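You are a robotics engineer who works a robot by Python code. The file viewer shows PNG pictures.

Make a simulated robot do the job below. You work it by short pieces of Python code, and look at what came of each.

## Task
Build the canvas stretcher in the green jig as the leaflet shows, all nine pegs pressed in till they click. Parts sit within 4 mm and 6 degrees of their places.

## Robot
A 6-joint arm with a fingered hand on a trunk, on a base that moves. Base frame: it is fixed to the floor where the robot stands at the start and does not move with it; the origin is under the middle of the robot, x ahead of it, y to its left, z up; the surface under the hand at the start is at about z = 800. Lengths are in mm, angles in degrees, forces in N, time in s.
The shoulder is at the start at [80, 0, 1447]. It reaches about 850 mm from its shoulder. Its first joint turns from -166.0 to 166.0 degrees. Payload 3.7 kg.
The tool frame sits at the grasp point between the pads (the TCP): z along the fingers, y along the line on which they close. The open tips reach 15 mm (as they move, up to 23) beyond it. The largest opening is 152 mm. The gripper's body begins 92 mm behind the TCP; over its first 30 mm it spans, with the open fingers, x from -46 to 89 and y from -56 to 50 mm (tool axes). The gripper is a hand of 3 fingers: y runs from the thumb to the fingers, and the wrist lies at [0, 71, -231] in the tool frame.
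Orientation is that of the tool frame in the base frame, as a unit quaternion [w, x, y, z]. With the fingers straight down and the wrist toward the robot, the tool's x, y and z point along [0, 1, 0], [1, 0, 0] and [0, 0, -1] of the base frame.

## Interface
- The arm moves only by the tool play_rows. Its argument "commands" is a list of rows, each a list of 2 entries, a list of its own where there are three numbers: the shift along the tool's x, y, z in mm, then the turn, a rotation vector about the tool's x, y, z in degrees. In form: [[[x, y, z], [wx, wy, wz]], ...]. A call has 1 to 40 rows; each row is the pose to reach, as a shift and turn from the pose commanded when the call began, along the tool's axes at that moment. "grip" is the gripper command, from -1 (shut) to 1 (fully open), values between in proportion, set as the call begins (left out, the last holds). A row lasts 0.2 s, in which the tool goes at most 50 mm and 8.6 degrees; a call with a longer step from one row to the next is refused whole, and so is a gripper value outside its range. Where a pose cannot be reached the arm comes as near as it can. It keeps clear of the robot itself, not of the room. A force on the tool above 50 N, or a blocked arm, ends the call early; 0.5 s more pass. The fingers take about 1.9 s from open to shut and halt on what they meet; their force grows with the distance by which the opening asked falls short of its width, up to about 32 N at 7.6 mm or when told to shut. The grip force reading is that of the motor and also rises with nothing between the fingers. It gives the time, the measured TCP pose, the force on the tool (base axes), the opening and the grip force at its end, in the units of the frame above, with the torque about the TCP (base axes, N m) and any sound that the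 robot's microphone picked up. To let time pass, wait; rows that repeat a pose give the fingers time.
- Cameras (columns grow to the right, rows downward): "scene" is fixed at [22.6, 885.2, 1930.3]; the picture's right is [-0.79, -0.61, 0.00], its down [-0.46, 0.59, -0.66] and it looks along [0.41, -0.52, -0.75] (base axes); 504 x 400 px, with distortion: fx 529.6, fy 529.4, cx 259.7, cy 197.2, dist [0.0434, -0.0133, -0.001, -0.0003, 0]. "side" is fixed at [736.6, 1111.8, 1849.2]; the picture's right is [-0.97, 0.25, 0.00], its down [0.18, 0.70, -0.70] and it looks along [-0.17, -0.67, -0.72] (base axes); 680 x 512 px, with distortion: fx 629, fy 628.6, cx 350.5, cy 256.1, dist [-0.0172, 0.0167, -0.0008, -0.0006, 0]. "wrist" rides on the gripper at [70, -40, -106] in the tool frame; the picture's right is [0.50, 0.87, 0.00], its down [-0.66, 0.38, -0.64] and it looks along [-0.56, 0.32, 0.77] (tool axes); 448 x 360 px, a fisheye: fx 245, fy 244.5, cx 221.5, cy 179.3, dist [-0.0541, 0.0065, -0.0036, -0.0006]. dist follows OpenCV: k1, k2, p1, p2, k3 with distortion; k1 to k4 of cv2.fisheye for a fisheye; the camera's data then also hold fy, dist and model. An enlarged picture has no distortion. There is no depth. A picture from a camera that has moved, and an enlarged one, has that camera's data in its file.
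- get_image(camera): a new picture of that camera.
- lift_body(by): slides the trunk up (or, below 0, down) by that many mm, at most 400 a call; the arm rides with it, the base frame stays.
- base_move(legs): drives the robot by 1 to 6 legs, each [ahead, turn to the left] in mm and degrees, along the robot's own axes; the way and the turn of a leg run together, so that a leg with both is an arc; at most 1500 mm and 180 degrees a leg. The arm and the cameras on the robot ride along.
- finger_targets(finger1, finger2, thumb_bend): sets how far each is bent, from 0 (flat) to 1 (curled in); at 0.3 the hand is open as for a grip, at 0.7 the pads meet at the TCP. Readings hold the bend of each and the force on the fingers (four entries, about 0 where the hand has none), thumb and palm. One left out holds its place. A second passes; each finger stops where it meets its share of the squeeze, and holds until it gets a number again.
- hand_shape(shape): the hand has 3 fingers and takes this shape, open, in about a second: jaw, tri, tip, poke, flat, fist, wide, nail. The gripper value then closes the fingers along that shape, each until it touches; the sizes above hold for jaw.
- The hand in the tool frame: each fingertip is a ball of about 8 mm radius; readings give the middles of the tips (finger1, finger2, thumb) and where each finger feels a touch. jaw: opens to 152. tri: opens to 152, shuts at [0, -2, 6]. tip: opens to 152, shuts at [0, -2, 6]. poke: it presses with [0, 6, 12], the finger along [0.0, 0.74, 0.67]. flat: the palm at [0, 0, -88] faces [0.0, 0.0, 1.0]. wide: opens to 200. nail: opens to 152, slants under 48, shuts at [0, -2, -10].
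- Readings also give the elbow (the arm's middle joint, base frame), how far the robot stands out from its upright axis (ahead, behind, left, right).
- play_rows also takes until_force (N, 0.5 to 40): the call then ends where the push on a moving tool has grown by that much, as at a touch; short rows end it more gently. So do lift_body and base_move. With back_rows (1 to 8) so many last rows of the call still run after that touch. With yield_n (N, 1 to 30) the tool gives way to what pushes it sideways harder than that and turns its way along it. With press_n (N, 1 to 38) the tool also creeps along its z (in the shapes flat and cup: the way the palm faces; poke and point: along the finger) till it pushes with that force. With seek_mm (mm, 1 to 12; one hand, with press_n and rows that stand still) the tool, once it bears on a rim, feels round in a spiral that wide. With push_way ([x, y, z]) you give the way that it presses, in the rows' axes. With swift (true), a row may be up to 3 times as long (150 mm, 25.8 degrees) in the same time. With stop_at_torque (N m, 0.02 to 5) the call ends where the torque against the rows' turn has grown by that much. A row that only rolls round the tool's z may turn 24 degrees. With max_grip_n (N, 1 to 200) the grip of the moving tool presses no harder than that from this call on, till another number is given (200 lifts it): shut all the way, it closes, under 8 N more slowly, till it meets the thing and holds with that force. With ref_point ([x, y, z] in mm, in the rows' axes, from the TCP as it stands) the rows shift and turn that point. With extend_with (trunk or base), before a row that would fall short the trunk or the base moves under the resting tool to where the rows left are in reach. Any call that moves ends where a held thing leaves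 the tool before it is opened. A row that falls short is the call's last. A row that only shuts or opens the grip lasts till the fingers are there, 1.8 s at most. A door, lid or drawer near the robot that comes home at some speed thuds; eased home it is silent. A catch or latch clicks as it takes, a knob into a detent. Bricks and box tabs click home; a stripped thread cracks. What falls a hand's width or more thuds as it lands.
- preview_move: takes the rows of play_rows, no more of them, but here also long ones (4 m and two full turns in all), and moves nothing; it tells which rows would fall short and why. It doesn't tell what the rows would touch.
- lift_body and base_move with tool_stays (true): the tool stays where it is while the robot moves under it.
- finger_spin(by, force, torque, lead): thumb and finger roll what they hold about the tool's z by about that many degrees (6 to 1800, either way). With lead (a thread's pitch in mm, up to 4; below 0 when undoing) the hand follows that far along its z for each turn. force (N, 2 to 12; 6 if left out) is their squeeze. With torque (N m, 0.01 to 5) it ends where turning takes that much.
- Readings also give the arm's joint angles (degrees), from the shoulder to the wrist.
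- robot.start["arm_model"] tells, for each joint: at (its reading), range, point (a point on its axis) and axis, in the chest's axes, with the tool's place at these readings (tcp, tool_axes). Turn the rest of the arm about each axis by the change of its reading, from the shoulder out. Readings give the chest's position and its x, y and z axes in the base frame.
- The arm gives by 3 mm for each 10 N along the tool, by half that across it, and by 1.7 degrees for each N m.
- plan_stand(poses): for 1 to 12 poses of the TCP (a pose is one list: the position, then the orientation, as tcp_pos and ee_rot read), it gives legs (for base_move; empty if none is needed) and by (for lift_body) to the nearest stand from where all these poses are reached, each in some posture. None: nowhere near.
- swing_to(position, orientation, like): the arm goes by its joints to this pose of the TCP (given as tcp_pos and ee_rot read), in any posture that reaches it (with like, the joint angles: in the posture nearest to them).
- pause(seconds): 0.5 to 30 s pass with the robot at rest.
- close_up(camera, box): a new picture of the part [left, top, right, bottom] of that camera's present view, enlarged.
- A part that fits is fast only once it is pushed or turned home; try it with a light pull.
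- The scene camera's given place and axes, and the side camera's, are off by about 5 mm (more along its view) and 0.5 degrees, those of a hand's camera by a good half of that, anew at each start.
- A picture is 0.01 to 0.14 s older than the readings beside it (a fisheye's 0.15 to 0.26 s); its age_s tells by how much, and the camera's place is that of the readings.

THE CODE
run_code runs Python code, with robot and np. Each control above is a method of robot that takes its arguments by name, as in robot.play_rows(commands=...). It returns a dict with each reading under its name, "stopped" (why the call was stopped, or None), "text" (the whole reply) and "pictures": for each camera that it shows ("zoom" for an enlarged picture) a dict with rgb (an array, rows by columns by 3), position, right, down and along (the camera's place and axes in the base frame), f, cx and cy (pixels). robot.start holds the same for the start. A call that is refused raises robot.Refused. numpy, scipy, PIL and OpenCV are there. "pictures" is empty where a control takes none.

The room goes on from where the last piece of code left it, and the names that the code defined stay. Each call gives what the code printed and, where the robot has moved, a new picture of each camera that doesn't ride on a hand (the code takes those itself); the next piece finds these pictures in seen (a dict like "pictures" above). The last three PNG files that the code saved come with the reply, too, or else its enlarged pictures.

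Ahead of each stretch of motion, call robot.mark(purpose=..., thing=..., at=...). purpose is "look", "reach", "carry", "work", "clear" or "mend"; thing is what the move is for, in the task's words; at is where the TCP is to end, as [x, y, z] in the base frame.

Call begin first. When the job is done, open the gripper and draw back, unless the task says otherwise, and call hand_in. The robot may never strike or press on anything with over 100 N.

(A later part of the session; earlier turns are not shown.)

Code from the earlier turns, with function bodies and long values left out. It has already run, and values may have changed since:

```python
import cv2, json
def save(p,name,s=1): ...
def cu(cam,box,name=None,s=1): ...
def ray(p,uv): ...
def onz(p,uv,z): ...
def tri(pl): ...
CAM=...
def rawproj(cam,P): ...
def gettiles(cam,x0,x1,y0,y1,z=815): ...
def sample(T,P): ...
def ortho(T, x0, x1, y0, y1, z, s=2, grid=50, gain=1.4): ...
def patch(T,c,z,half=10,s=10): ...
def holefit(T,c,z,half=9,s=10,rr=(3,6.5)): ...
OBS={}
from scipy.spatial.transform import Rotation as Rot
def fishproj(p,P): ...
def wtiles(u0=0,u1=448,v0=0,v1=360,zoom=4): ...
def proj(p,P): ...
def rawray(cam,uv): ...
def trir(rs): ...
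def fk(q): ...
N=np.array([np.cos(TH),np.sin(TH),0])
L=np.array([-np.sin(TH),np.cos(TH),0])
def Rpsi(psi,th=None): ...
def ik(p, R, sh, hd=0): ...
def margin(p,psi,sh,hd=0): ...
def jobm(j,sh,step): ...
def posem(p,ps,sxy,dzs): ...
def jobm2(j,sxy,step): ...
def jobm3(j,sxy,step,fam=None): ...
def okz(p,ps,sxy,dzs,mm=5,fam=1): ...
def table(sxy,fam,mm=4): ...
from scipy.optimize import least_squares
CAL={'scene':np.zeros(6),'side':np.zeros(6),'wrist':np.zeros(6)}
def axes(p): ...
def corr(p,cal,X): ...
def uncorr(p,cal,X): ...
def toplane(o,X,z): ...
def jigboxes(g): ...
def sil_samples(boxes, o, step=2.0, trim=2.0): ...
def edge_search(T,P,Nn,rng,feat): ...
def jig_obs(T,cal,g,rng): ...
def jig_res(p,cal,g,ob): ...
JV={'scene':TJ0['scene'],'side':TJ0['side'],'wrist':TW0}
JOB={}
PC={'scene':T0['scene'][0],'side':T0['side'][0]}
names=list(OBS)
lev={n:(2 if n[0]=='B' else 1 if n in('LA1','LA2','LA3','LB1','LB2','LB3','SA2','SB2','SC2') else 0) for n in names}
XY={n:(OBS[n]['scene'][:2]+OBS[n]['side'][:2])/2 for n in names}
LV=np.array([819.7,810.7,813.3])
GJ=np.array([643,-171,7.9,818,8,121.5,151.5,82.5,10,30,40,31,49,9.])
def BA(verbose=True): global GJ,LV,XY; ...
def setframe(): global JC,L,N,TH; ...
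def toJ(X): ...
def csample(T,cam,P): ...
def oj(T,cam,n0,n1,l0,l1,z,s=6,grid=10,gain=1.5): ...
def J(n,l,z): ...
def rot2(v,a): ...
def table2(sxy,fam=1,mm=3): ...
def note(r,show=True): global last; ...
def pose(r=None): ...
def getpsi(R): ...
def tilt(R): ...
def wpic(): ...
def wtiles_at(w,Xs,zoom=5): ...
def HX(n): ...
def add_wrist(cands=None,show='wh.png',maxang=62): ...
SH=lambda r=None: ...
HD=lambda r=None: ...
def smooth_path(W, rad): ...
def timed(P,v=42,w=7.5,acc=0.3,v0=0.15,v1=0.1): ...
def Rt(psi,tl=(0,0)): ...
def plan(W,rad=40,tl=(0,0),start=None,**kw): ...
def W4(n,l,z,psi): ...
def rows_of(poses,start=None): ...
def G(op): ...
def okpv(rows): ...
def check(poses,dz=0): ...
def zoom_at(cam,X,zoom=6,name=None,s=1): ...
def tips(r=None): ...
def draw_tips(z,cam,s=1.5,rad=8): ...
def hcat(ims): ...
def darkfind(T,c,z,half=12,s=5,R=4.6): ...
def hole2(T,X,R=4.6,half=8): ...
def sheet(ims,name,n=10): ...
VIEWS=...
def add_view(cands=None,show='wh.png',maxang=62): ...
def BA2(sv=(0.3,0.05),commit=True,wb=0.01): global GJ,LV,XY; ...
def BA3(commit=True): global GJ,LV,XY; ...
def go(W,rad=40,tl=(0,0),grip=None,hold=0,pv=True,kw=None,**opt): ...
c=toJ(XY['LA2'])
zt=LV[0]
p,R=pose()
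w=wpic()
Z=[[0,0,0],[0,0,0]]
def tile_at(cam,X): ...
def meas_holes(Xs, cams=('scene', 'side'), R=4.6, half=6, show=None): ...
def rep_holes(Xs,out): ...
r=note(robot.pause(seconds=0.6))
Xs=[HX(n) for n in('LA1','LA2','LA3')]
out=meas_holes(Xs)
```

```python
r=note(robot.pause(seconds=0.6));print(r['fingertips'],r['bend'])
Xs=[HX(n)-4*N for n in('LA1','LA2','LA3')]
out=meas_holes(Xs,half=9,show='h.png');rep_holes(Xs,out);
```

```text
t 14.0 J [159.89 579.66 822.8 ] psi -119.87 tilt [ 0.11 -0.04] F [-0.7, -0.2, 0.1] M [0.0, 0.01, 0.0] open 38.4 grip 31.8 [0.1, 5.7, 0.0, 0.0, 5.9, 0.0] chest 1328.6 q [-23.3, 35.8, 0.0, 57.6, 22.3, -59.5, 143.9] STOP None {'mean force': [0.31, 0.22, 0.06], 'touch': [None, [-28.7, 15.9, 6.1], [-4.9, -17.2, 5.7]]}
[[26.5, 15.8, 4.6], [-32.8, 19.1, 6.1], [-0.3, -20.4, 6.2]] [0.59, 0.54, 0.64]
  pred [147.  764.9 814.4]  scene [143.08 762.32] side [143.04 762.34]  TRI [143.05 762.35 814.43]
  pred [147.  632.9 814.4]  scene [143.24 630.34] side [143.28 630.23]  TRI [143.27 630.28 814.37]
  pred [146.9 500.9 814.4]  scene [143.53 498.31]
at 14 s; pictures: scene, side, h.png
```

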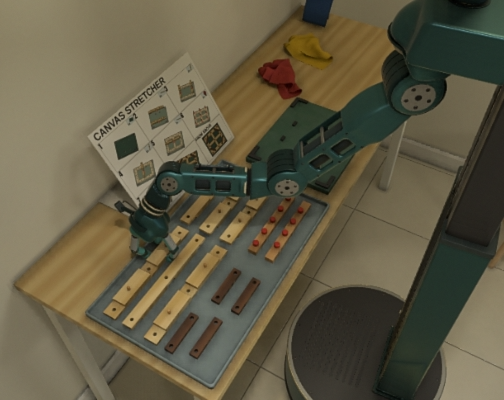

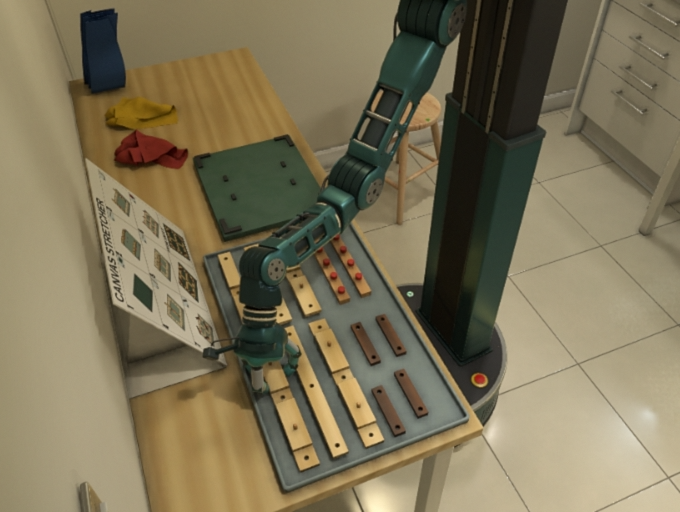

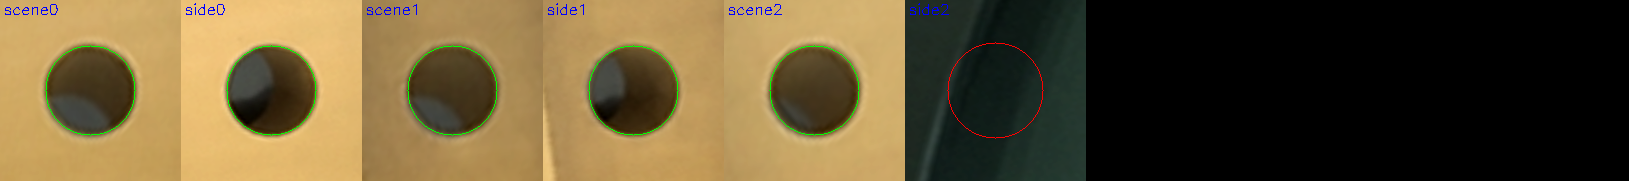

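```python
r=note(robot.pause(seconds=1.0));print(r['fingertips'],r['bend'],toJ(tips()).round(1))
Xs=[HX(n)-8*N-2.5*L for n in('LA1','LA2','LA3')]
out=meas_holes(Xs,half=11,show='h.png');rep_holes(Xs,out);
```

```text
t 15.0 J [159.89 579.66 822.7 ] psi -119.87 tilt [ 0.11 -0.04] F [0.0, -0.1, -0.3] M [-0.01, 0.0, -0.01] open 35.4 grip 32.5 [22.8, 36.8, 0.0, 0.0, 27.0, 0.0] chest 1328.6 q [-23.3, 35.8, 0.0, 57.6, 22.4, -59.5, 143.9] STOP None {'mean force': [0.19, -0.25, 0.15], 'touch': [[2.2, 4.0, 2.3], [-32.9, 18.9, 6.4], [-3.8, -2.4, 1.1]]}
[[7.2, 3.5, -4.1], [-36.7, 21.0, 7.1], [-0.5, -5.0, -1.8]] [0.73, 0.52, 0.67] [[164.4 573.  826.8]
 [117.6 579.7 815.6]
 [161.9 584.2 824.5]]
  pred [143.  762.4 814.4]  scene [138.13 759.23] side [137.05 759.11]  TRI [137.26 759.82 815.96]
  pred [143.  630.4 814.4]  scene [138.34 627.13] side [137.24 626.79]  TRI [137.45 627.87 816.07]
  pred [142.9 498.4 814.4]  scene [138.59 494.91]
at 15 s; pictures: scene, side, h.png
```

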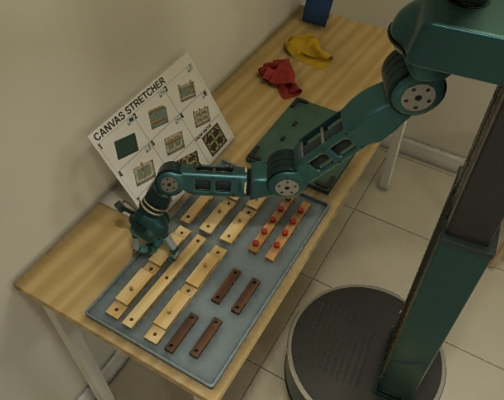

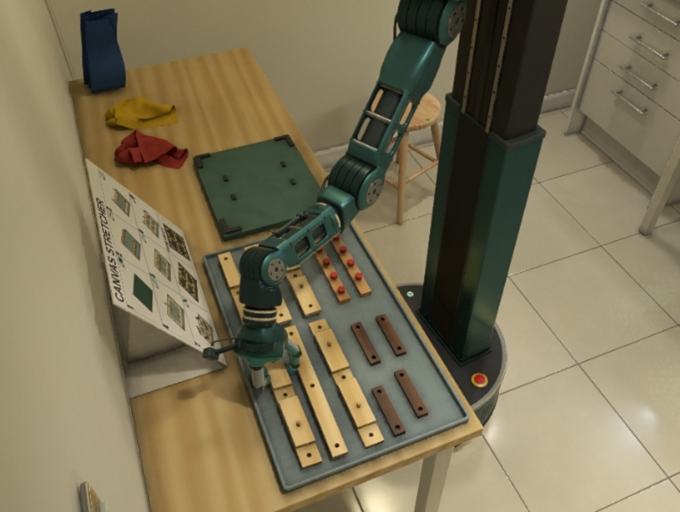

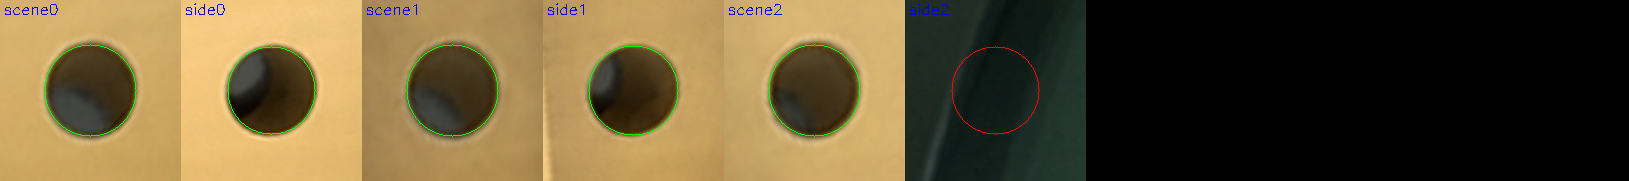

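```python
def bend(r_): return 0.3+(84-r_)/190
robot.mark(purpose='mend',thing='first long bar',at=pose()[0].round().tolist())
r=note(robot.finger_targets(finger1=bend(37),thumb_bend=bend(37)));print(r['fingertips'],r['bend'],toJ(tips()).round(1))
Xs=[HX(n)-8*N-2.5*L for n in('LA1','LA2','LA3')]+[HX('LC1'),HX('LC2')]
out=meas_holes(Xs,half=12,show='h.png');rep_holes(Xs,out);
```

```text
t 16.1 J [158.99 578.27 823.2 ] psi -119.87 tilt [0.25 0.03] F [0.2, -0.4, 0.6] M [-0.03, 0.04, -0.02] open 45.6 grip 0.6 [0.1, 1.4, 0.0, 0.1, 0.0, 0.1] chest 1328.6 q [-23.3, 35.8, 0.0, 57.6, 22.4, -59.6, 143.9] STOP None {'mean force': [0.0, 0.44, 0.67], 'touch': [None, [-35.5, 21.9, 16.0], None]}
[[33.1, 18.6, -1.3], [-37.0, 21.1, 8.8], [-0.4, -32.1, 1.4]] [0.56, 0.51, 0.53] [[178.4 545.6 824.3]
 [116.4 578.4 814.4]
 [174.6 606.3 821.9]]
  pred [143.  762.4 814.4]  scene [139.53 759.91] side [139.57 760.06]  TRI [139.56 759.93 814.27]
  pred [143.  630.4 814.4]  scene [140.15 628.03] side [140.22 627.98]  TRI [140.21 627.96 814.31]
  pred [142.9 498.4 814.4]  scene [140.88 496.04]
  pred [ 86.  764.9 823.5]  scene [ 86.74 764.97] side [ 86.67 765.02]  TRI [ 86.69 765.03 823.57]
  pred [ 86.  632.9 823.5]  scene [ 84.44 632.85] side [ 84.39 632.97]  TRI [ 84.4  632.92 823.5 ]
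at 16 s; pictures: scene, side, h.png
```

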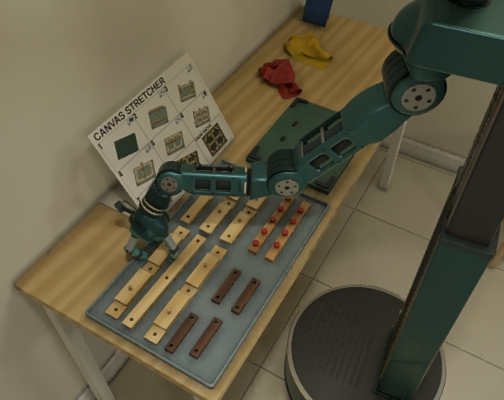

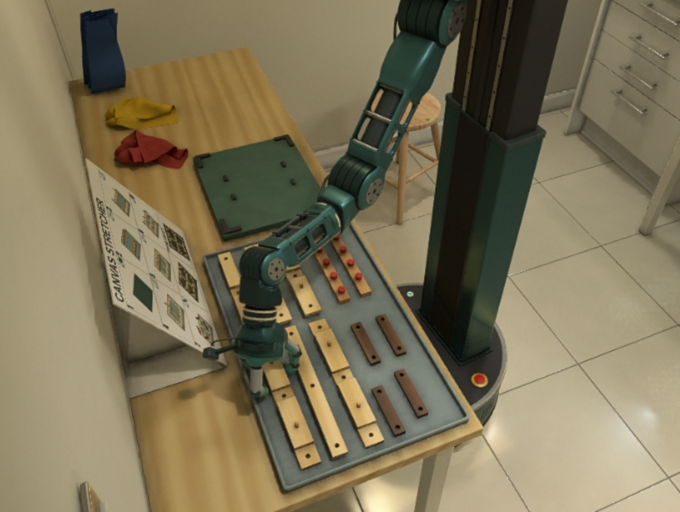

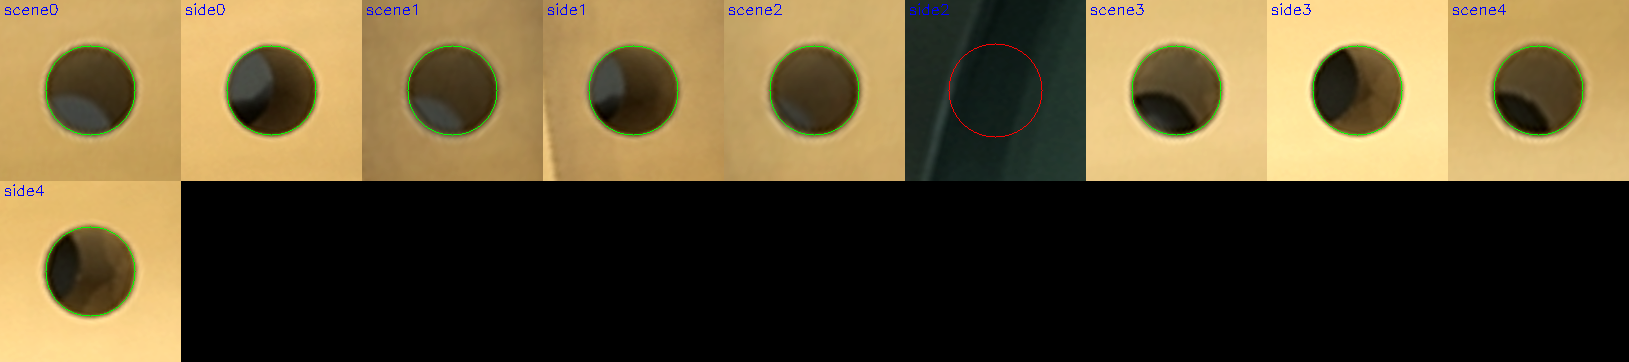

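```python
robot.mark(purpose='mend',thing='first long bar',at=J(159,572,824.5).round().tolist())
r=go([W4(159.0,571.5,824.3,-120)],grip=G(64),hold=3,kw=dict(v=5));print(r['fingertips'],r['bend'],toJ(tips()).round(1))
Xs=[HX(n)-8*N-4.5*L for n in('LA1','LA2','LA3')]
out=meas_holes(Xs,half=10,show='h.png');rep_holes(Xs,out);
```

```text
t 17.5 J [160.87 572.15 824.7 ] psi -120.34 tilt [-0.22 -0.29] F [-0.8, -0.1, -0.2] M [0.01, -0.01, 0.01] open 65.0 grip 0.1 [0.0, 0.2, 0.1, 0.0, 0.1, 0.1] chest 1328.6 q [-22.8, 35.1, 0.0, 59.3, 21.7, -60.4, 144.3] STOP None {'mean force': [0.04, -0.15, -0.08], "joints allow a turn about the tool's z of": [20.0, -50.0]}
[[35.1, 19.3, 7.0], [-34.8, 19.8, 5.5], [-0.1, -40.0, 6.5]] [0.53, 0.53, 0.53] [[181.4 537.7 817.9]
 [120.9 572.6 819. ]
 [181.  606.7 818.2]]
  pred [143.  760.4 814.4]  scene [139.51 759.55] side [139.41 759.58]  TRI [139.43 759.62 814.51]
  pred [143.  628.4 814.4]  scene [143.05 627.59] side [143.08 627.63]  TRI [143.08 627.57 814.32]
  pred [142.9 496.4 814.4]  scene [146.77 495.61]
at 18 s; pictures: scene, side, h.png
```

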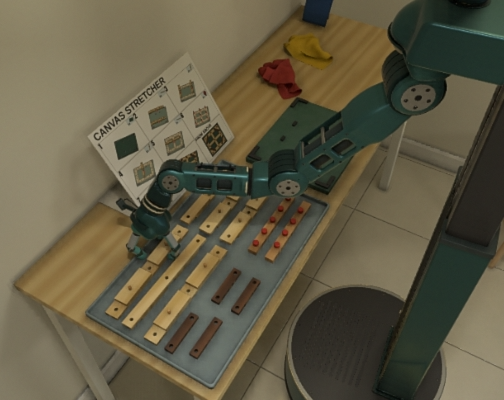

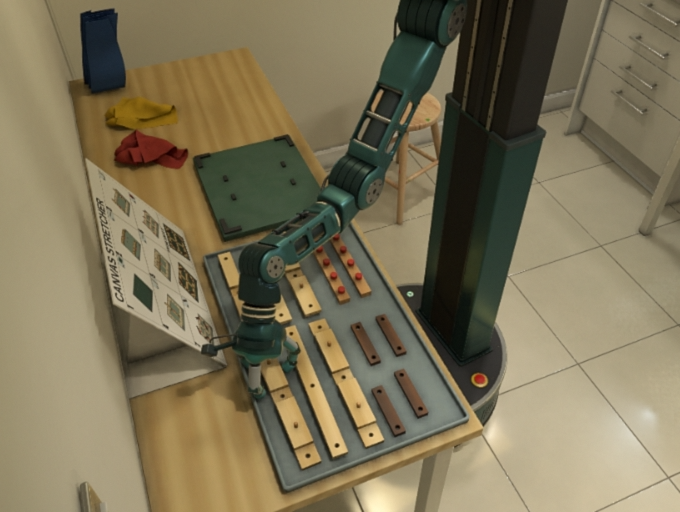

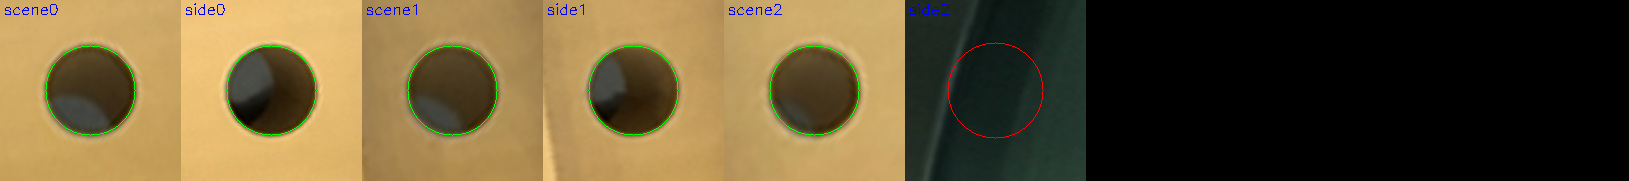

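```python
CAMT=[]
def camtool():
    w=wpic();p,R=pose();a=np.r_[R.T@(w['position']-p),Rot.from_matrix(R.T@axes(w)).as_rotvec(degrees=True)];CAMT.append(np.r_[a,getpsi(R),toJ(p)]);print('cam in tool',a.round(2),'cam J',toJ(w['position']).round(2));return w
camtool()
r=note(robot.finger_targets(finger2=0.63));print(r['fingertips'],r['bend'],toJ(tips()).round(1))
camtool()
Xs=[J(152,627.6+d,814.4) for d in(132,0,-132)]
out=meas_holes(Xs,half=12,show='h.png');rep_holes(Xs,out);
```

```text
cam in tool [  68.24  -39.57 -106.31  -36.37  -20.92   57.45] cam J [239.22 572.24 931.4 ]
t 18.6 J [159.32 571.86 824.8 ] psi -120.23 tilt [-0.29 -0.14] F [-1.1, 0.3, 0.8] M [-0.01, 0.06, 0.03] open 56.8 grip 5.9 [3.6, 7.0, 0.1, 0.1, 2.4, 0.0] chest 1328.6 q [-22.8, 35.2, 0.0, 59.3, 21.8, -60.6, 144.2] STOP None {'mean force': [-0.55, 0.15, 0.86], 'touch': [[30.7, 24.5, 6.2], [-18.6, 11.1, 9.9], [-5.5, -37.2, 5.7]]}
[[37.0, 20.8, 6.3], [-23.7, 13.2, 9.4], [-0.5, -40.6, 6.0]] [0.52, 0.59, 0.53] [[180.8 535.2 818.7]
 [132.2 572.3 815.3]
 [179.3 607.2 818.7]]
cam in tool [  69.94  -40.89 -107.2   -36.33  -20.77   57.45] cam J [240.06 572.53 932.2 ]
  pred [152.  759.6 814.4]  scene [153.13 759.67] side [153.03 759.65]  TRI [153.04 759.72 814.55]
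  pred [152.  627.6 814.4]  scene [154.33 627.65] side [154.32 627.67]  TRI [154.32 627.66 814.4 ]
  pred [152.  495.6 814.4]  scene [155.61 495.64]
at 19 s; pictures: scene, side, h.png
```

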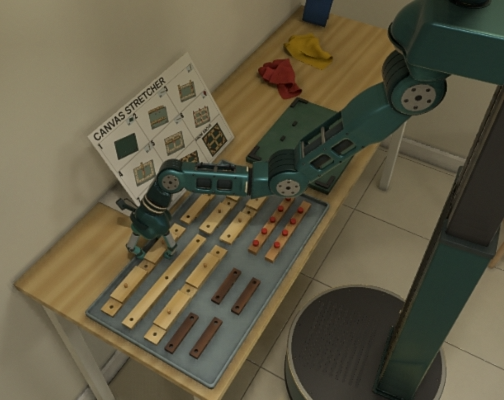

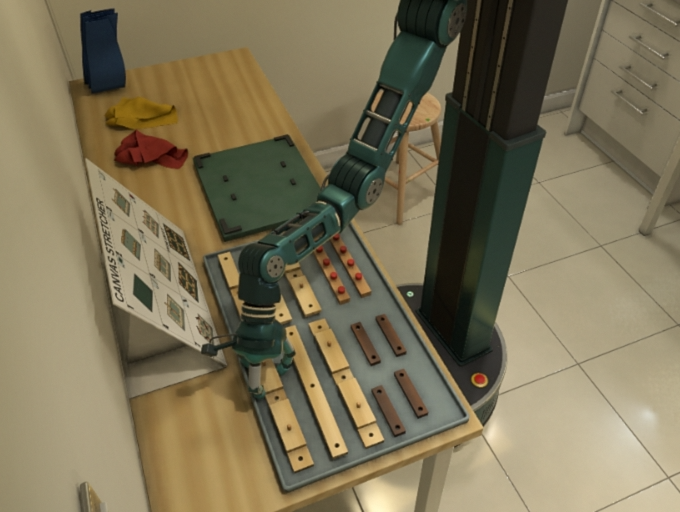

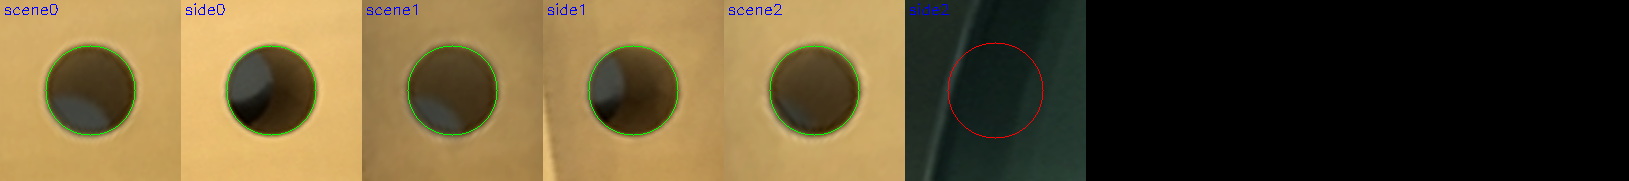

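```python
CMD=[J(159.6,572.0,824.5),Rt(-120.2,(-0.2,-0.15))]
def blend(r,k=0.3):
    p,R=pose(r);CMD[0]=CMD[0]+k*(p-CMD[0]);CMD[1]=Rot.from_rotvec(k*Rot.from_matrix(R@CMD[1].T).as_rotvec()).as_matrix()@CMD[1]
def play(poses,hold=0,pv=True,k=0.3,**opt):
    rows=rows_of(poses,tuple(CMD));rows+=[rows[-1]]*hold
    if pv and not okpv(rows): print(check(poses));raise RuntimeError('preview')
    r=note(robot.play_rows(commands=rows,**opt))
    if r['stopped'] or 'press_n' in opt or 'yield_n' in opt: CMD[0],CMD[1]=pose(r)
    else:
        CMD[0],CMD[1]=poses[-1][0].copy(),poses[-1][1].copy();e=pose(r)[0]-CMD[0];print('   err',np.r_[e@N,e@L,e[2]].round(2));blend(r,k if np.linalg.norm(r['contact_force'])<3 else 0)
    return r
def go(W,rad=40,tl=None,kw=None,**opt):
    rows,poses=plan(W,rad,tilt(CMD[1]) if tl is None else tl,start=tuple(CMD),**(kw or {}))
    return play(poses,**opt)
def cj(): return np.r_[toJ(CMD[0]),getpsi(CMD[1])]
def fitbar(loc,out,P0,R0_,verbose=True):
    # loc: hole points in bar frame (n,l,z about bar origin); fit position, yaw, pitch (roll kept)
    def mk(x): return P0+x[:3],Rot.from_rotvec(np.radians(x[3]*np.array([0,0,1.])+x[4]*np.cross(ax,[0,0,1.]))).as_matrix()@R0_
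    ax=R0_@(loc[0]-loc[-1]);ax/=np.linalg.norm(ax)
    def f(x):
        P,R=mk(x);e=[]
        for q,d in zip(loc,out):
            for cam,(o,dd) in d.items():
                v=P+R@q-o;e.append((v-dd*(v@dd))/(0.1 if cam!='wrist' else 1.0))
        return np.r_[np.concatenate(e),x/[10,10,10,5,5]]
    s=least_squares(f,np.zeros(5));P,R=mk(s.x)
    H=np.array([P+R@q for q in loc])
    if verbose: print('  bar holes',toJ(H).round(2).tolist(),'rms %.2f'%(0.1*np.sqrt(np.mean(s.fun[:-5]**2))),[list(d) for d in out])
    return P,R,H
RJ=lambda a=0:np.c_[N,L,[0,0,1]]@Rot.from_euler('z',a,degrees=True).as_matrix()
HELD={}
def set_held(loc,P,R): HELD.update(loc=np.array(loc,float),P=CMD[1].T@(P-CMD[0]),R=CMD[1].T@R)
def held(): return CMD[0]+CMD[1]@HELD['P'],CMD[1]@HELD['R']
def meas_held(half=8,Rr=4.6,cams=('scene','side'),show='h.png'):
    P,R=held();Xs=[P+R@q for q in HELD['loc']];out=meas_holes(Xs,cams=cams,half=half,R=Rr,show=show)
    P,R,H=fitbar(HELD['loc'],out,P,R);set_held(HELD['loc'],P,R);return P,R,H
LOCL=[(0,132,9),(0,0,9),(0,-132,9)]
set_held(LOCL,J(154.3,627.66,805.4),RJ(0.56))
c=cj()
robot.mark(purpose='carry',thing='first long bar',at=J(107,-55,845).round().tolist())
r=go([W4(c[0],c[1],c[2]+48,c[3])],kw=dict(v=16,acc=0.35));print(r['fingertips'])
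meas_held();
```

```text
t 20.3 J [159.74 572.   873.7 ] psi -120.34 tilt [-0.47 -0.32] F [0.2, 0.8, -0.5] M [-0.07, 0.0, 0.01] open 57.1 grip 5.9 [3.1, 5.6, 0.0, 0.1, 2.7, 0.0] chest 1328.6 q [-22.9, 35.4, 0.0, 69.6, 19.9, -70.3, 148.4] STOP None {'touch': [[31.2, 24.4, 7.1], [-18.6, 9.8, 10.1], [-6.1, -38.1, 5.4]], "joints allow a turn about the tool's z of": [20.0, -70.0]}
   err [0.14 0.   1.2 ]
[[37.0, 20.8, 6.3], [-24.3, 14.2, 9.9], [-0.5, -40.6, 6.0]]
  bar holes [[154.58, 758.98, 859.95], [154.96, 626.99, 861.85], [155.34, 495.01, 863.74]] rms 0.04 [['scene', 'side'], ['scene', 'side'], ['scene']]
at 20 s; pictures: scene, side, h.png
```

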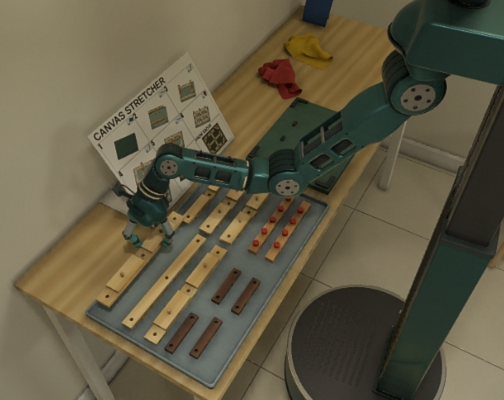

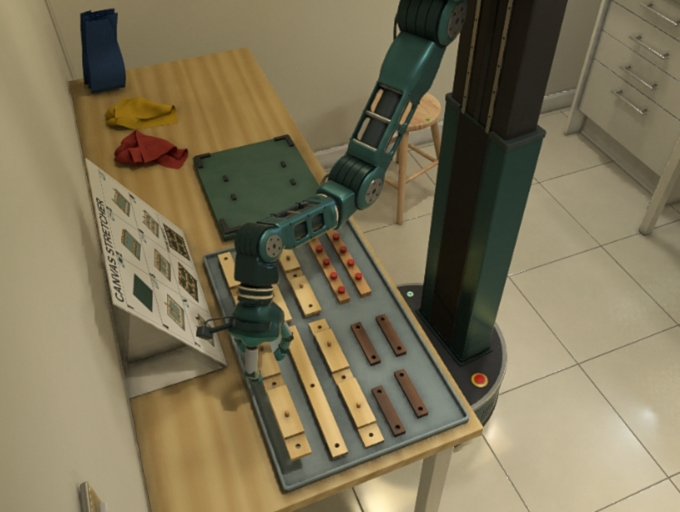

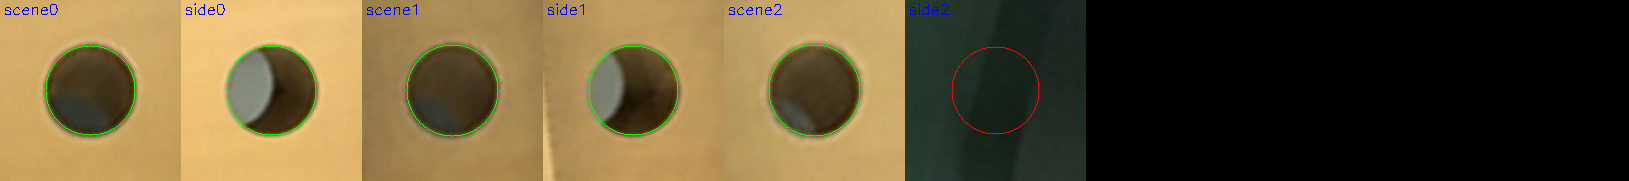

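```python
Z0=GJ[3]
def pose_for(P,R):
    Rtool=R@HELD['R'].T;return P-Rtool@HELD['P'],Rtool
def near(psi,ref): return psi+360*np.round((ref-psi)/360)
def carry(P,R,via=(),up=0,rad=40,kw=None,dpsi=0,**opt):
    p,Rt_=pose_for(P,R);ps=near(getpsi(Rt_),cj()[3]+dpsi)
    W=[np.array(v_) for v_ in via]+([np.r_[p+[0,0,up],ps]] if up else [])+[np.r_[p,ps]]
    return go(W,rad,tl=tilt(Rt_),kw=kw,**opt)
p,R=pose_for(J(102,0,Z0+13),RJ());print(toJ(p),getpsi(R),tilt(R))
robot.mark(purpose='carry',thing='first long bar',at=(p-[0,0,13]).round().tolist())
r=carry(J(102,0,Z0+13),RJ(),up=22,rad=[(120,20)],kw=dict(v=40,acc=0.18,v0=0.1,v1=0.05));print(r['fingertips'])
meas_held();
```

```text
[106.53534406 -55.15811804 853.14197271] -120.40886801323985 [ 0.54038784 -0.1475079 ]
t 24.8 J [106.74 -57.06 854.4 ] psi -120.45 tilt [ 0.22 -0.08] F [0.0, 0.7, -1.8] M [0.0, 0.0, -0.01] open 57.1 grip 5.3 [3.0, 5.6, 0.0, 0.0, 2.6, 0.0] chest 1328.6 q [52.7, 50.4, 0.0, 35.3, 38.7, -97.1, 74.9] STOP None {'touch': [[30.8, 24.1, 7.2], [-19.5, 10.6, 10.1], [-5.2, -37.4, 6.4]], "joints allow a turn about the tool's z of": [90.0, -10.0]}
   err [ 0.21 -1.9   1.26]
[[37.0, 20.8, 6.3], [-24.3, 14.2, 9.9], [-0.5, -40.6, 6.0]]
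  bar holes [[100.45, 131.04, 840.76], [100.93, -0.95, 841.75], [101.41, -132.95, 842.73]] rms 0.07 [['scene', 'side'], ['scene', 'side'], ['side']]
at 25 s; pictures: scene, side, h.png
```

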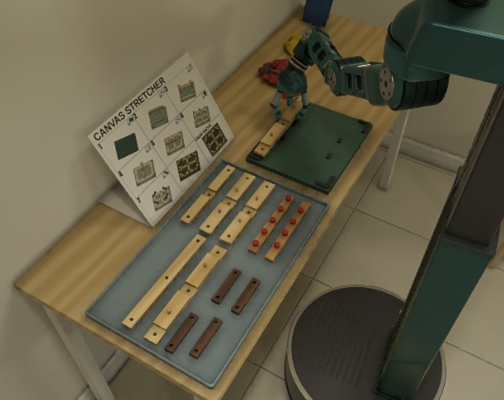

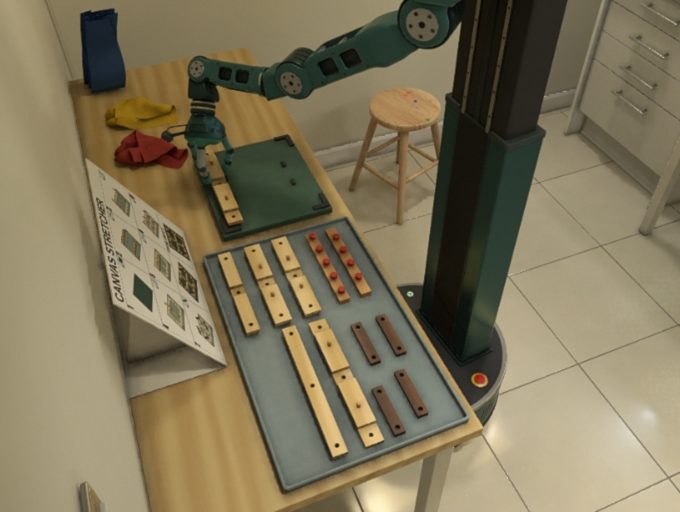

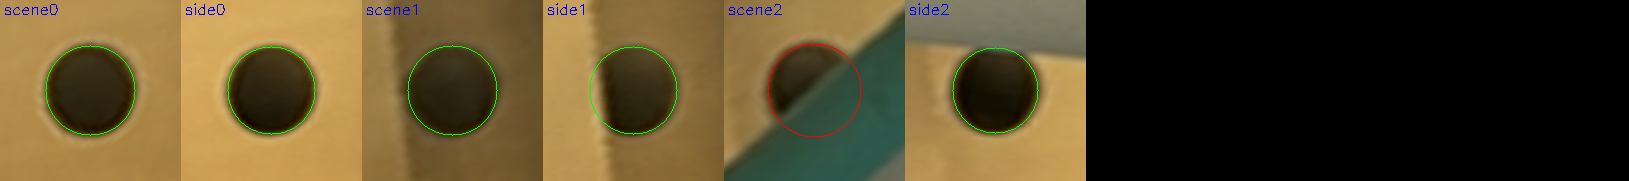

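```python
def nudge(P,R,v=6,**opt):
    opt.setdefault('k',0);return carry(P,R,kw=dict(v=v,acc=0.5,v0=0.3,v1=0.2),**opt)
r=nudge(J(102,0,Z0+6.8),RJ())
P,R,H=meas_held()
def look_j(n0,n1,l0,l1,z,s=5,cams=('scene','side'),name='v.png',gain=1.5,stack='v'):
    ims=[]
    for cam in cams:
        T=[tile_at(cam,J(a,b,z)) for a in np.linspace(n0+20,n1-20,max(1,int(np.ceil((n1-n0)/110))+ (n1-n0>110))) for b in np.linspace(l0+20,l1-20,int(np.ceil((l1-l0)/110))+1)]
        ims.append(oj(T,cam,n0,n1,l0,l1,z,s=s,gain=gain))
    save(np.vstack(ims) if stack=='v' else np.hstack(ims),name)
look_j(65,145,-170,170,Z0+5.5)
```

```text
t 25.6 J [107.11 -54.38 849.6 ] psi -120.81 tilt [ 0.94 -0.09] F [-0.6, -0.5, -0.6] M [-0.03, -0.02, 0.03] open 57.1 grip 5.3 [2.8, 5.4, 0.0, 0.0, 2.6, 0.0] chest 1328.6 q [52.6, 51.0, 0.0, 32.8, 39.1, -95.7, 74.4] STOP None {'touch': [[31.0, 23.7, 7.4], [-19.2, 10.7, 9.7], [-4.9, -38.1, 6.7]], "joints allow a turn about the tool's z of": [90.0, 0.0]}
   err [-0.35  0.5   1.51]
  bar holes [[104.22, 132.94, 836.77], [103.42, 0.94, 837.1], [102.63, -131.05, 837.43]] rms 0.08 [['scene', 'side'], ['scene', 'side'], ['side']]
at 26 s; pictures: scene, side, h.png, v.png
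```

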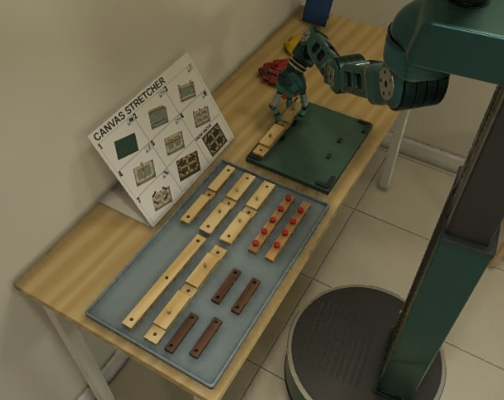

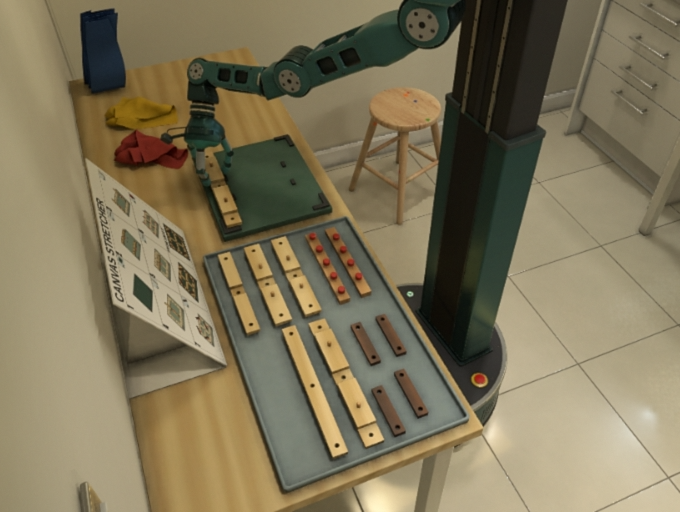

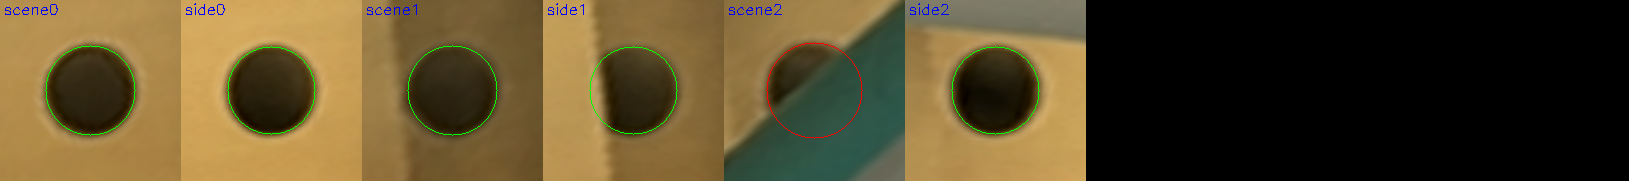

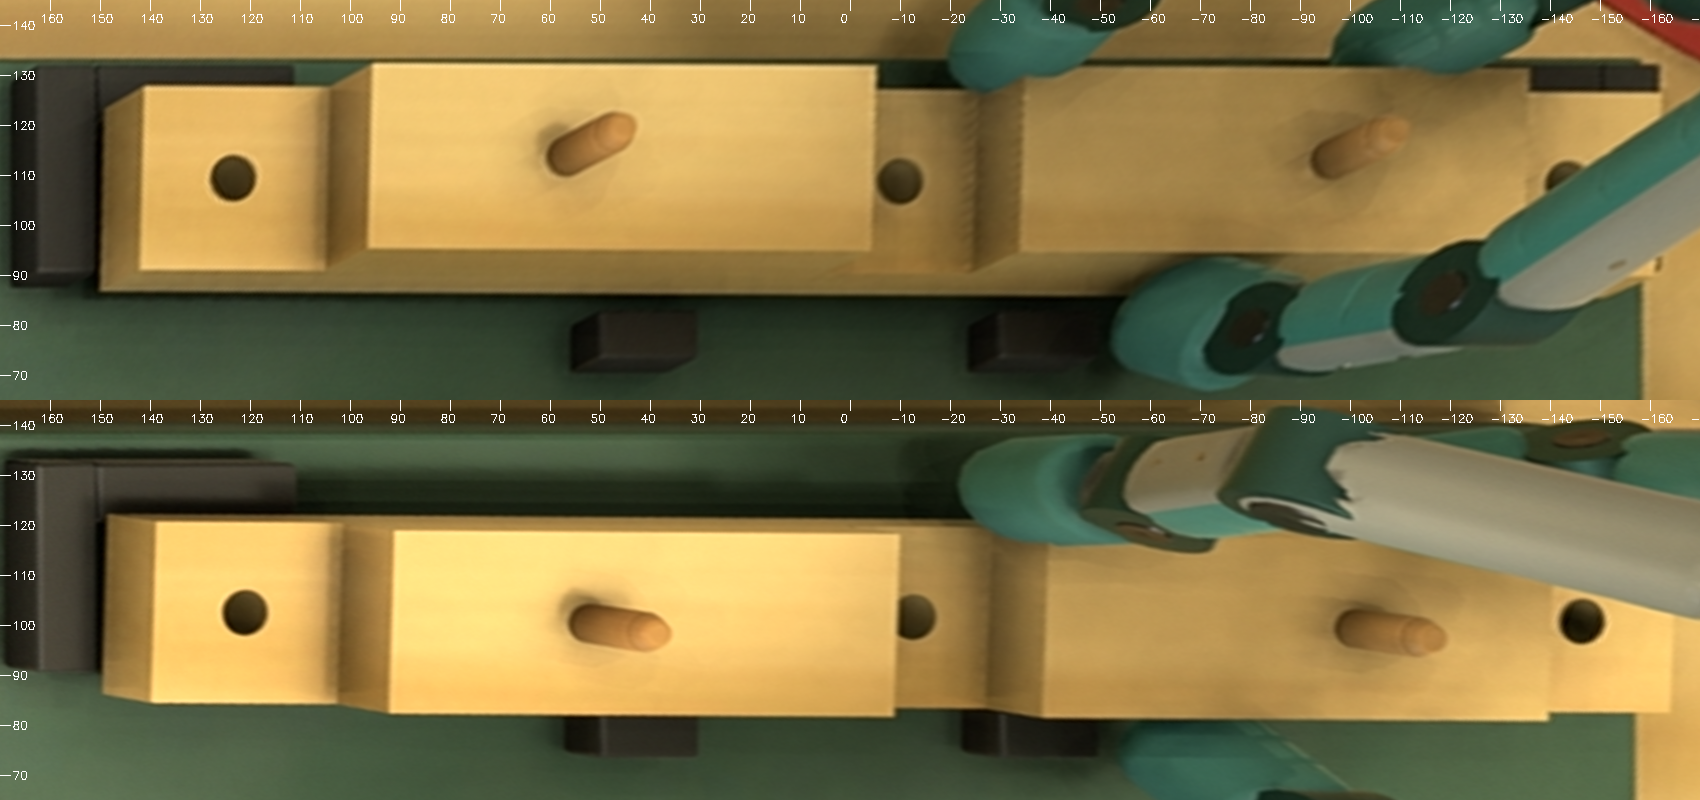

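```python
r=nudge(J(102,0,Z0+5.8),RJ(),hold=1)
P,R,H=meas_held()
```

```text
t 26.1 J [106.78 -54.64 846.5 ] psi -120.34 tilt [0.98 0.02] F [0.3, -0.3, -1.1] M [-0.03, -0.01, 0.02] open 57.1 grip 5.6 [2.9, 5.5, 0.0, 0.0, 2.6, 0.0] chest 1328.6 q [52.8, 51.3, 0.0, 32.0, 39.0, -95.5, 73.5] STOP None {'touch': [[31.4, 24.3, 7.1], [-19.0, 11.3, 10.4], [-4.4, -38.5, 5.8]], "joints allow a turn about the tool's z of": [90.0, 0.0]}
   err [ 0.4   1.19 -0.07]
  bar holes [[101.13, 132.53, 836.57], [101.54, 0.53, 836.47], [101.96, -131.47, 836.38]] rms 0.03 [['scene', 'side'], ['scene', 'side'], ['side']]
at 26 s; pictures: scene, side, h.png
```

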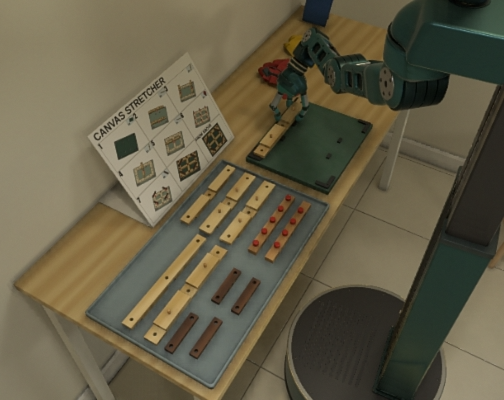

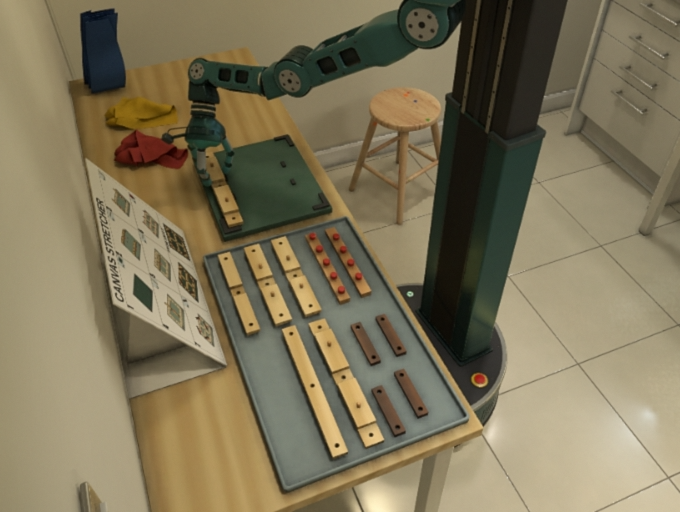

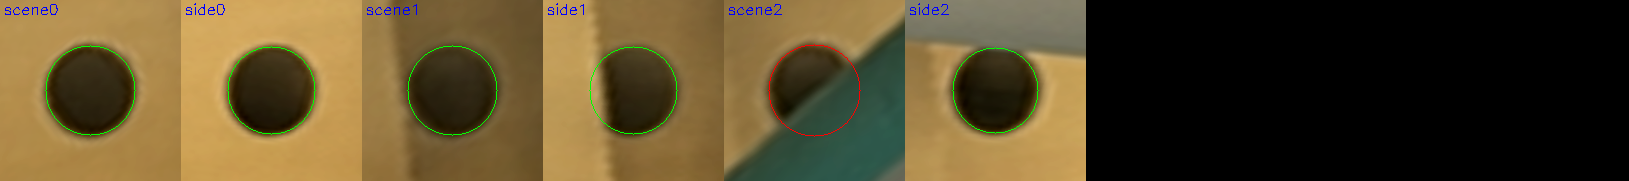

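```python
p1,R1=pose_for(J(101.95,0.1,Z0+5.8),RJ(0.09))
robot.mark(purpose='carry',thing='first long bar',at=(p1-[0,0,6]).round().tolist())
poses=[(p1-np.array([0,0,d]),R1) for d in (0,0.7,1.5,2.5,4,5.5,6.8)]
r=play(poses,k=0,until_force=3.5)
P,R,H=meas_held()
```

```text
t 28.0 J [105.69 -55.9  841.3 ] psi -120.34 tilt [ 0.87 -0.3 ] F [2.1, -0.5, 0.4] M [-0.03, -0.02, -0.02] open 57.2 grip 7.0 [3.8, 6.3, 0.1, 0.0, 4.2, 0.0] chest 1328.0 q [52.9, 52.1, 0.0, 28.8, 38.9, -93.8, 71.9] STOP None {'touch': [[31.6, 24.2, 6.6], [-19.0, 10.5, 9.4], [-5.1, -37.8, 6.1]], "joints allow a turn about the tool's z of": [90.0, 0.0]}
   err [-1.    0.36  2.24]
  bar holes [[101.34, 131.74, 829.21], [101.2, -0.26, 829.23], [101.07, -132.26, 829.26]] rms 0.05 [['scene', 'side'], ['scene', 'side'], ['side']]
at 28 s; pictures: scene, side, h.png
```

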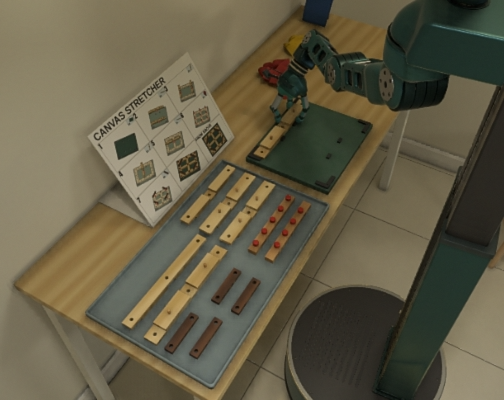

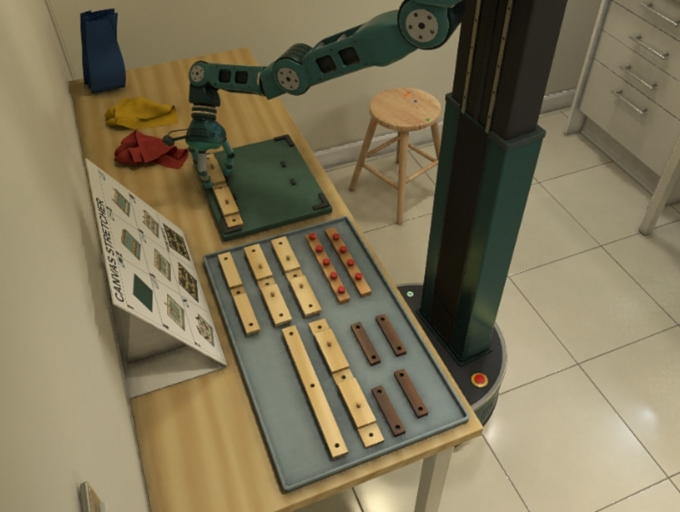

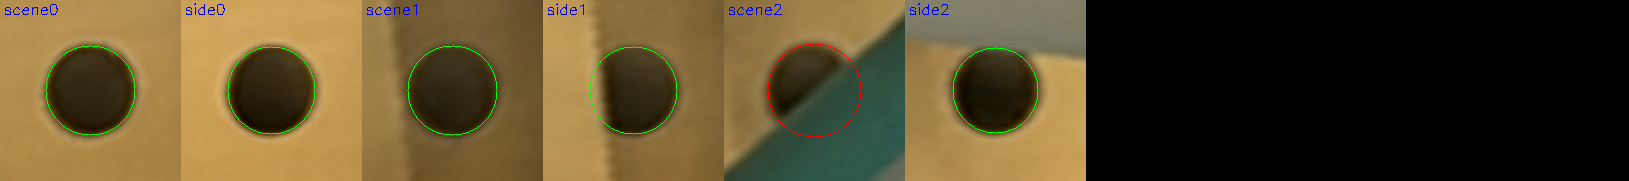

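```python
def lift(by):
    c0=last['chest position'][2];r=note(robot.lift_body(by=by));CMD[0]=CMD[0]+[0,0,r['chest position'][2]-c0];blend(r,0.3);return r
robot.mark(purpose='clear',thing='first long bar',at=(CMD[0]+[0,0,130]).round().tolist())
r=play([tuple(CMD)],pv=False,k=0.3,grip=G(70));print(r['fingertips'])
r=lift(138)
def meas_static(loc,P,R,half=6,Rr=4.6,show='h.png',cams=('scene','side')):
    loc=np.array(loc,float);out=meas_holes([P+R@q for q in loc],cams=cams,half=half,R=Rr,show=show);return fitbar(loc,out,P,R)
PLACED={}
PLACED['LA']=meas_static(LOCL,J(101.2,-0.3,820.2),RJ())
LBp=meas_static(LOCL,J(21,632.9,805.4),RJ(),show='h2.png')
c=toJ(LBp[0])
rows,poses=plan([W4(c[0]+8.5,c[1]-57.5,880,-120),W4(c[0]+8.5,c[1]-57.5,846,-120)],rad=[(150,30)],start=tuple(CMD));print(check(poses),okpv(rows))
```

```text
t 29.5 J [105.48 -55.97 839.2 ] psi -120.34 tilt [ 1.05 -0.12] F [0.0, 0.6, -0.6] M [-0.03, 0.0, -0.01] open 75.8 grip 0.1 [0.0, 0.1, 0.0, 0.0, 0.2, 0.0] chest 1328.0 q [52.9, 52.7, 0.0, 27.3, 38.8, -93.2, 71.4] STOP None {'mean force': [1.6, -0.45, 0.54], "joints allow a turn about the tool's z of": [90.0, 0.0]}
   err [-1.22  0.28  0.14]
[[41.9, 24.2, 6.6], [-38.3, 22.4, 5.9], [-0.5, -45.9, 5.5]]
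t 31.6 J [105.47 -56.78 977.6 ] psi -120.34 tilt [ 0.94 -0.08] F [0.7, 1.8, 0.3] M [0.03, -0.02, -0.01] open 70.5 grip 0.1 [0.1, 0.1, 0.0, 0.0, 0.0, 0.0] chest 1465.6 q [52.9, 52.6, 0.0, 27.7, 38.8, -93.4, 71.5] STOP None {}
  bar holes [[105.32, 131.63, 833.33], [102.75, -0.34, 832.14], [100.17, -132.31, 830.95]] rms 0.01 [['side'], ['scene'], ['scene']]
  bar holes [[20.98, 764.91, 814.45], [20.96, 632.91, 814.46], [20.94, 500.91, 814.47]] rms 0.04 [['scene', 'side'], ['scene', 'side'], ['scene', 'side']]
[5.7, 13.2, 13.4, 12.8, 13.4, 15.0, 17.5, 20.7, 24.5, 28.8, 33.5, 38.3, 41.5, 36.0, 30.6, 25.6, 22.3, 21.3, 22.2] True
at 32 s; pictures: scene, side, h.png, h2.png
```

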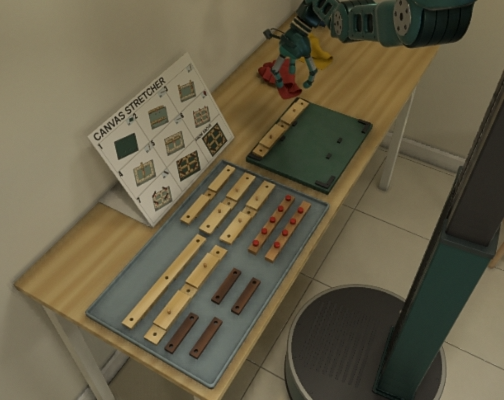

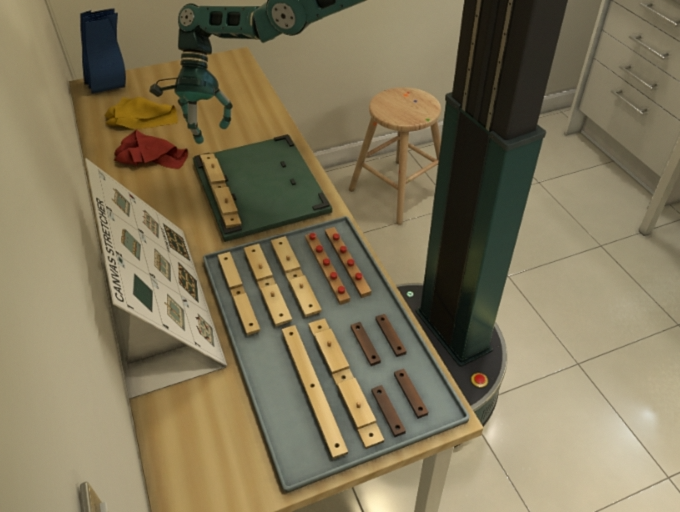

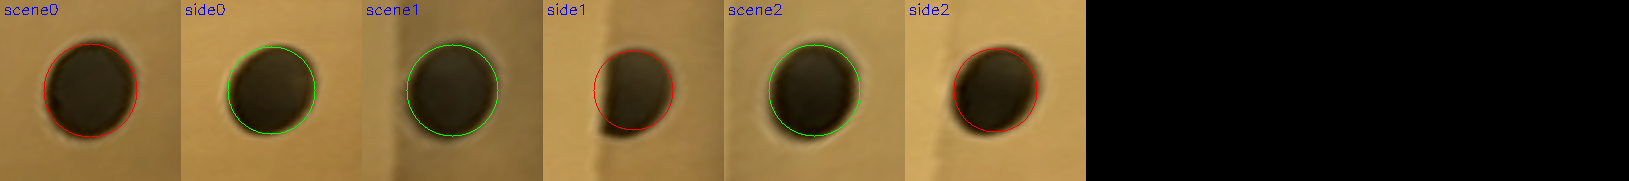

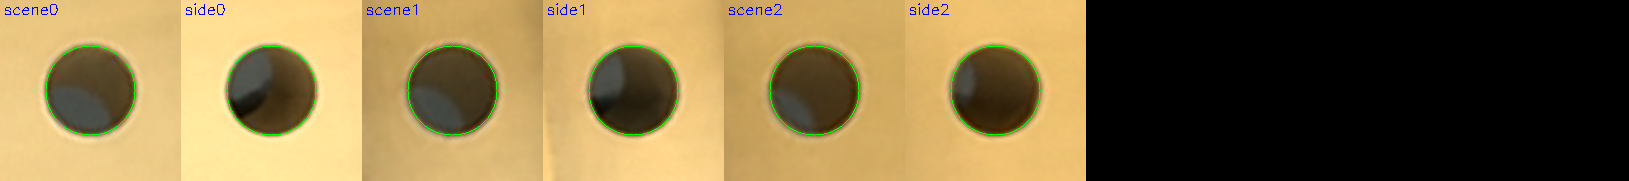

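```python
a=zoom_at('scene',J(102,0,830),5);b=zoom_at('side',J(102,0,830),5)
save(np.clip(hcat([cv2.resize(a['rgb'],None,fx=1.8,fy=1.8,interpolation=cv2.INTER_CUBIC),cv2.resize(b['rgb'],None,fx=1.4,fy=1.4,interpolation=cv2.INTER_CUBIC)])*1.5,0,255),'a.png')
look_j(65,145,-170,170,Z0+5.0)
w=wpic();save(w,'w.png',2.5)
```

```text
at 32 s; pictures: a.png, v.png, w.png
```

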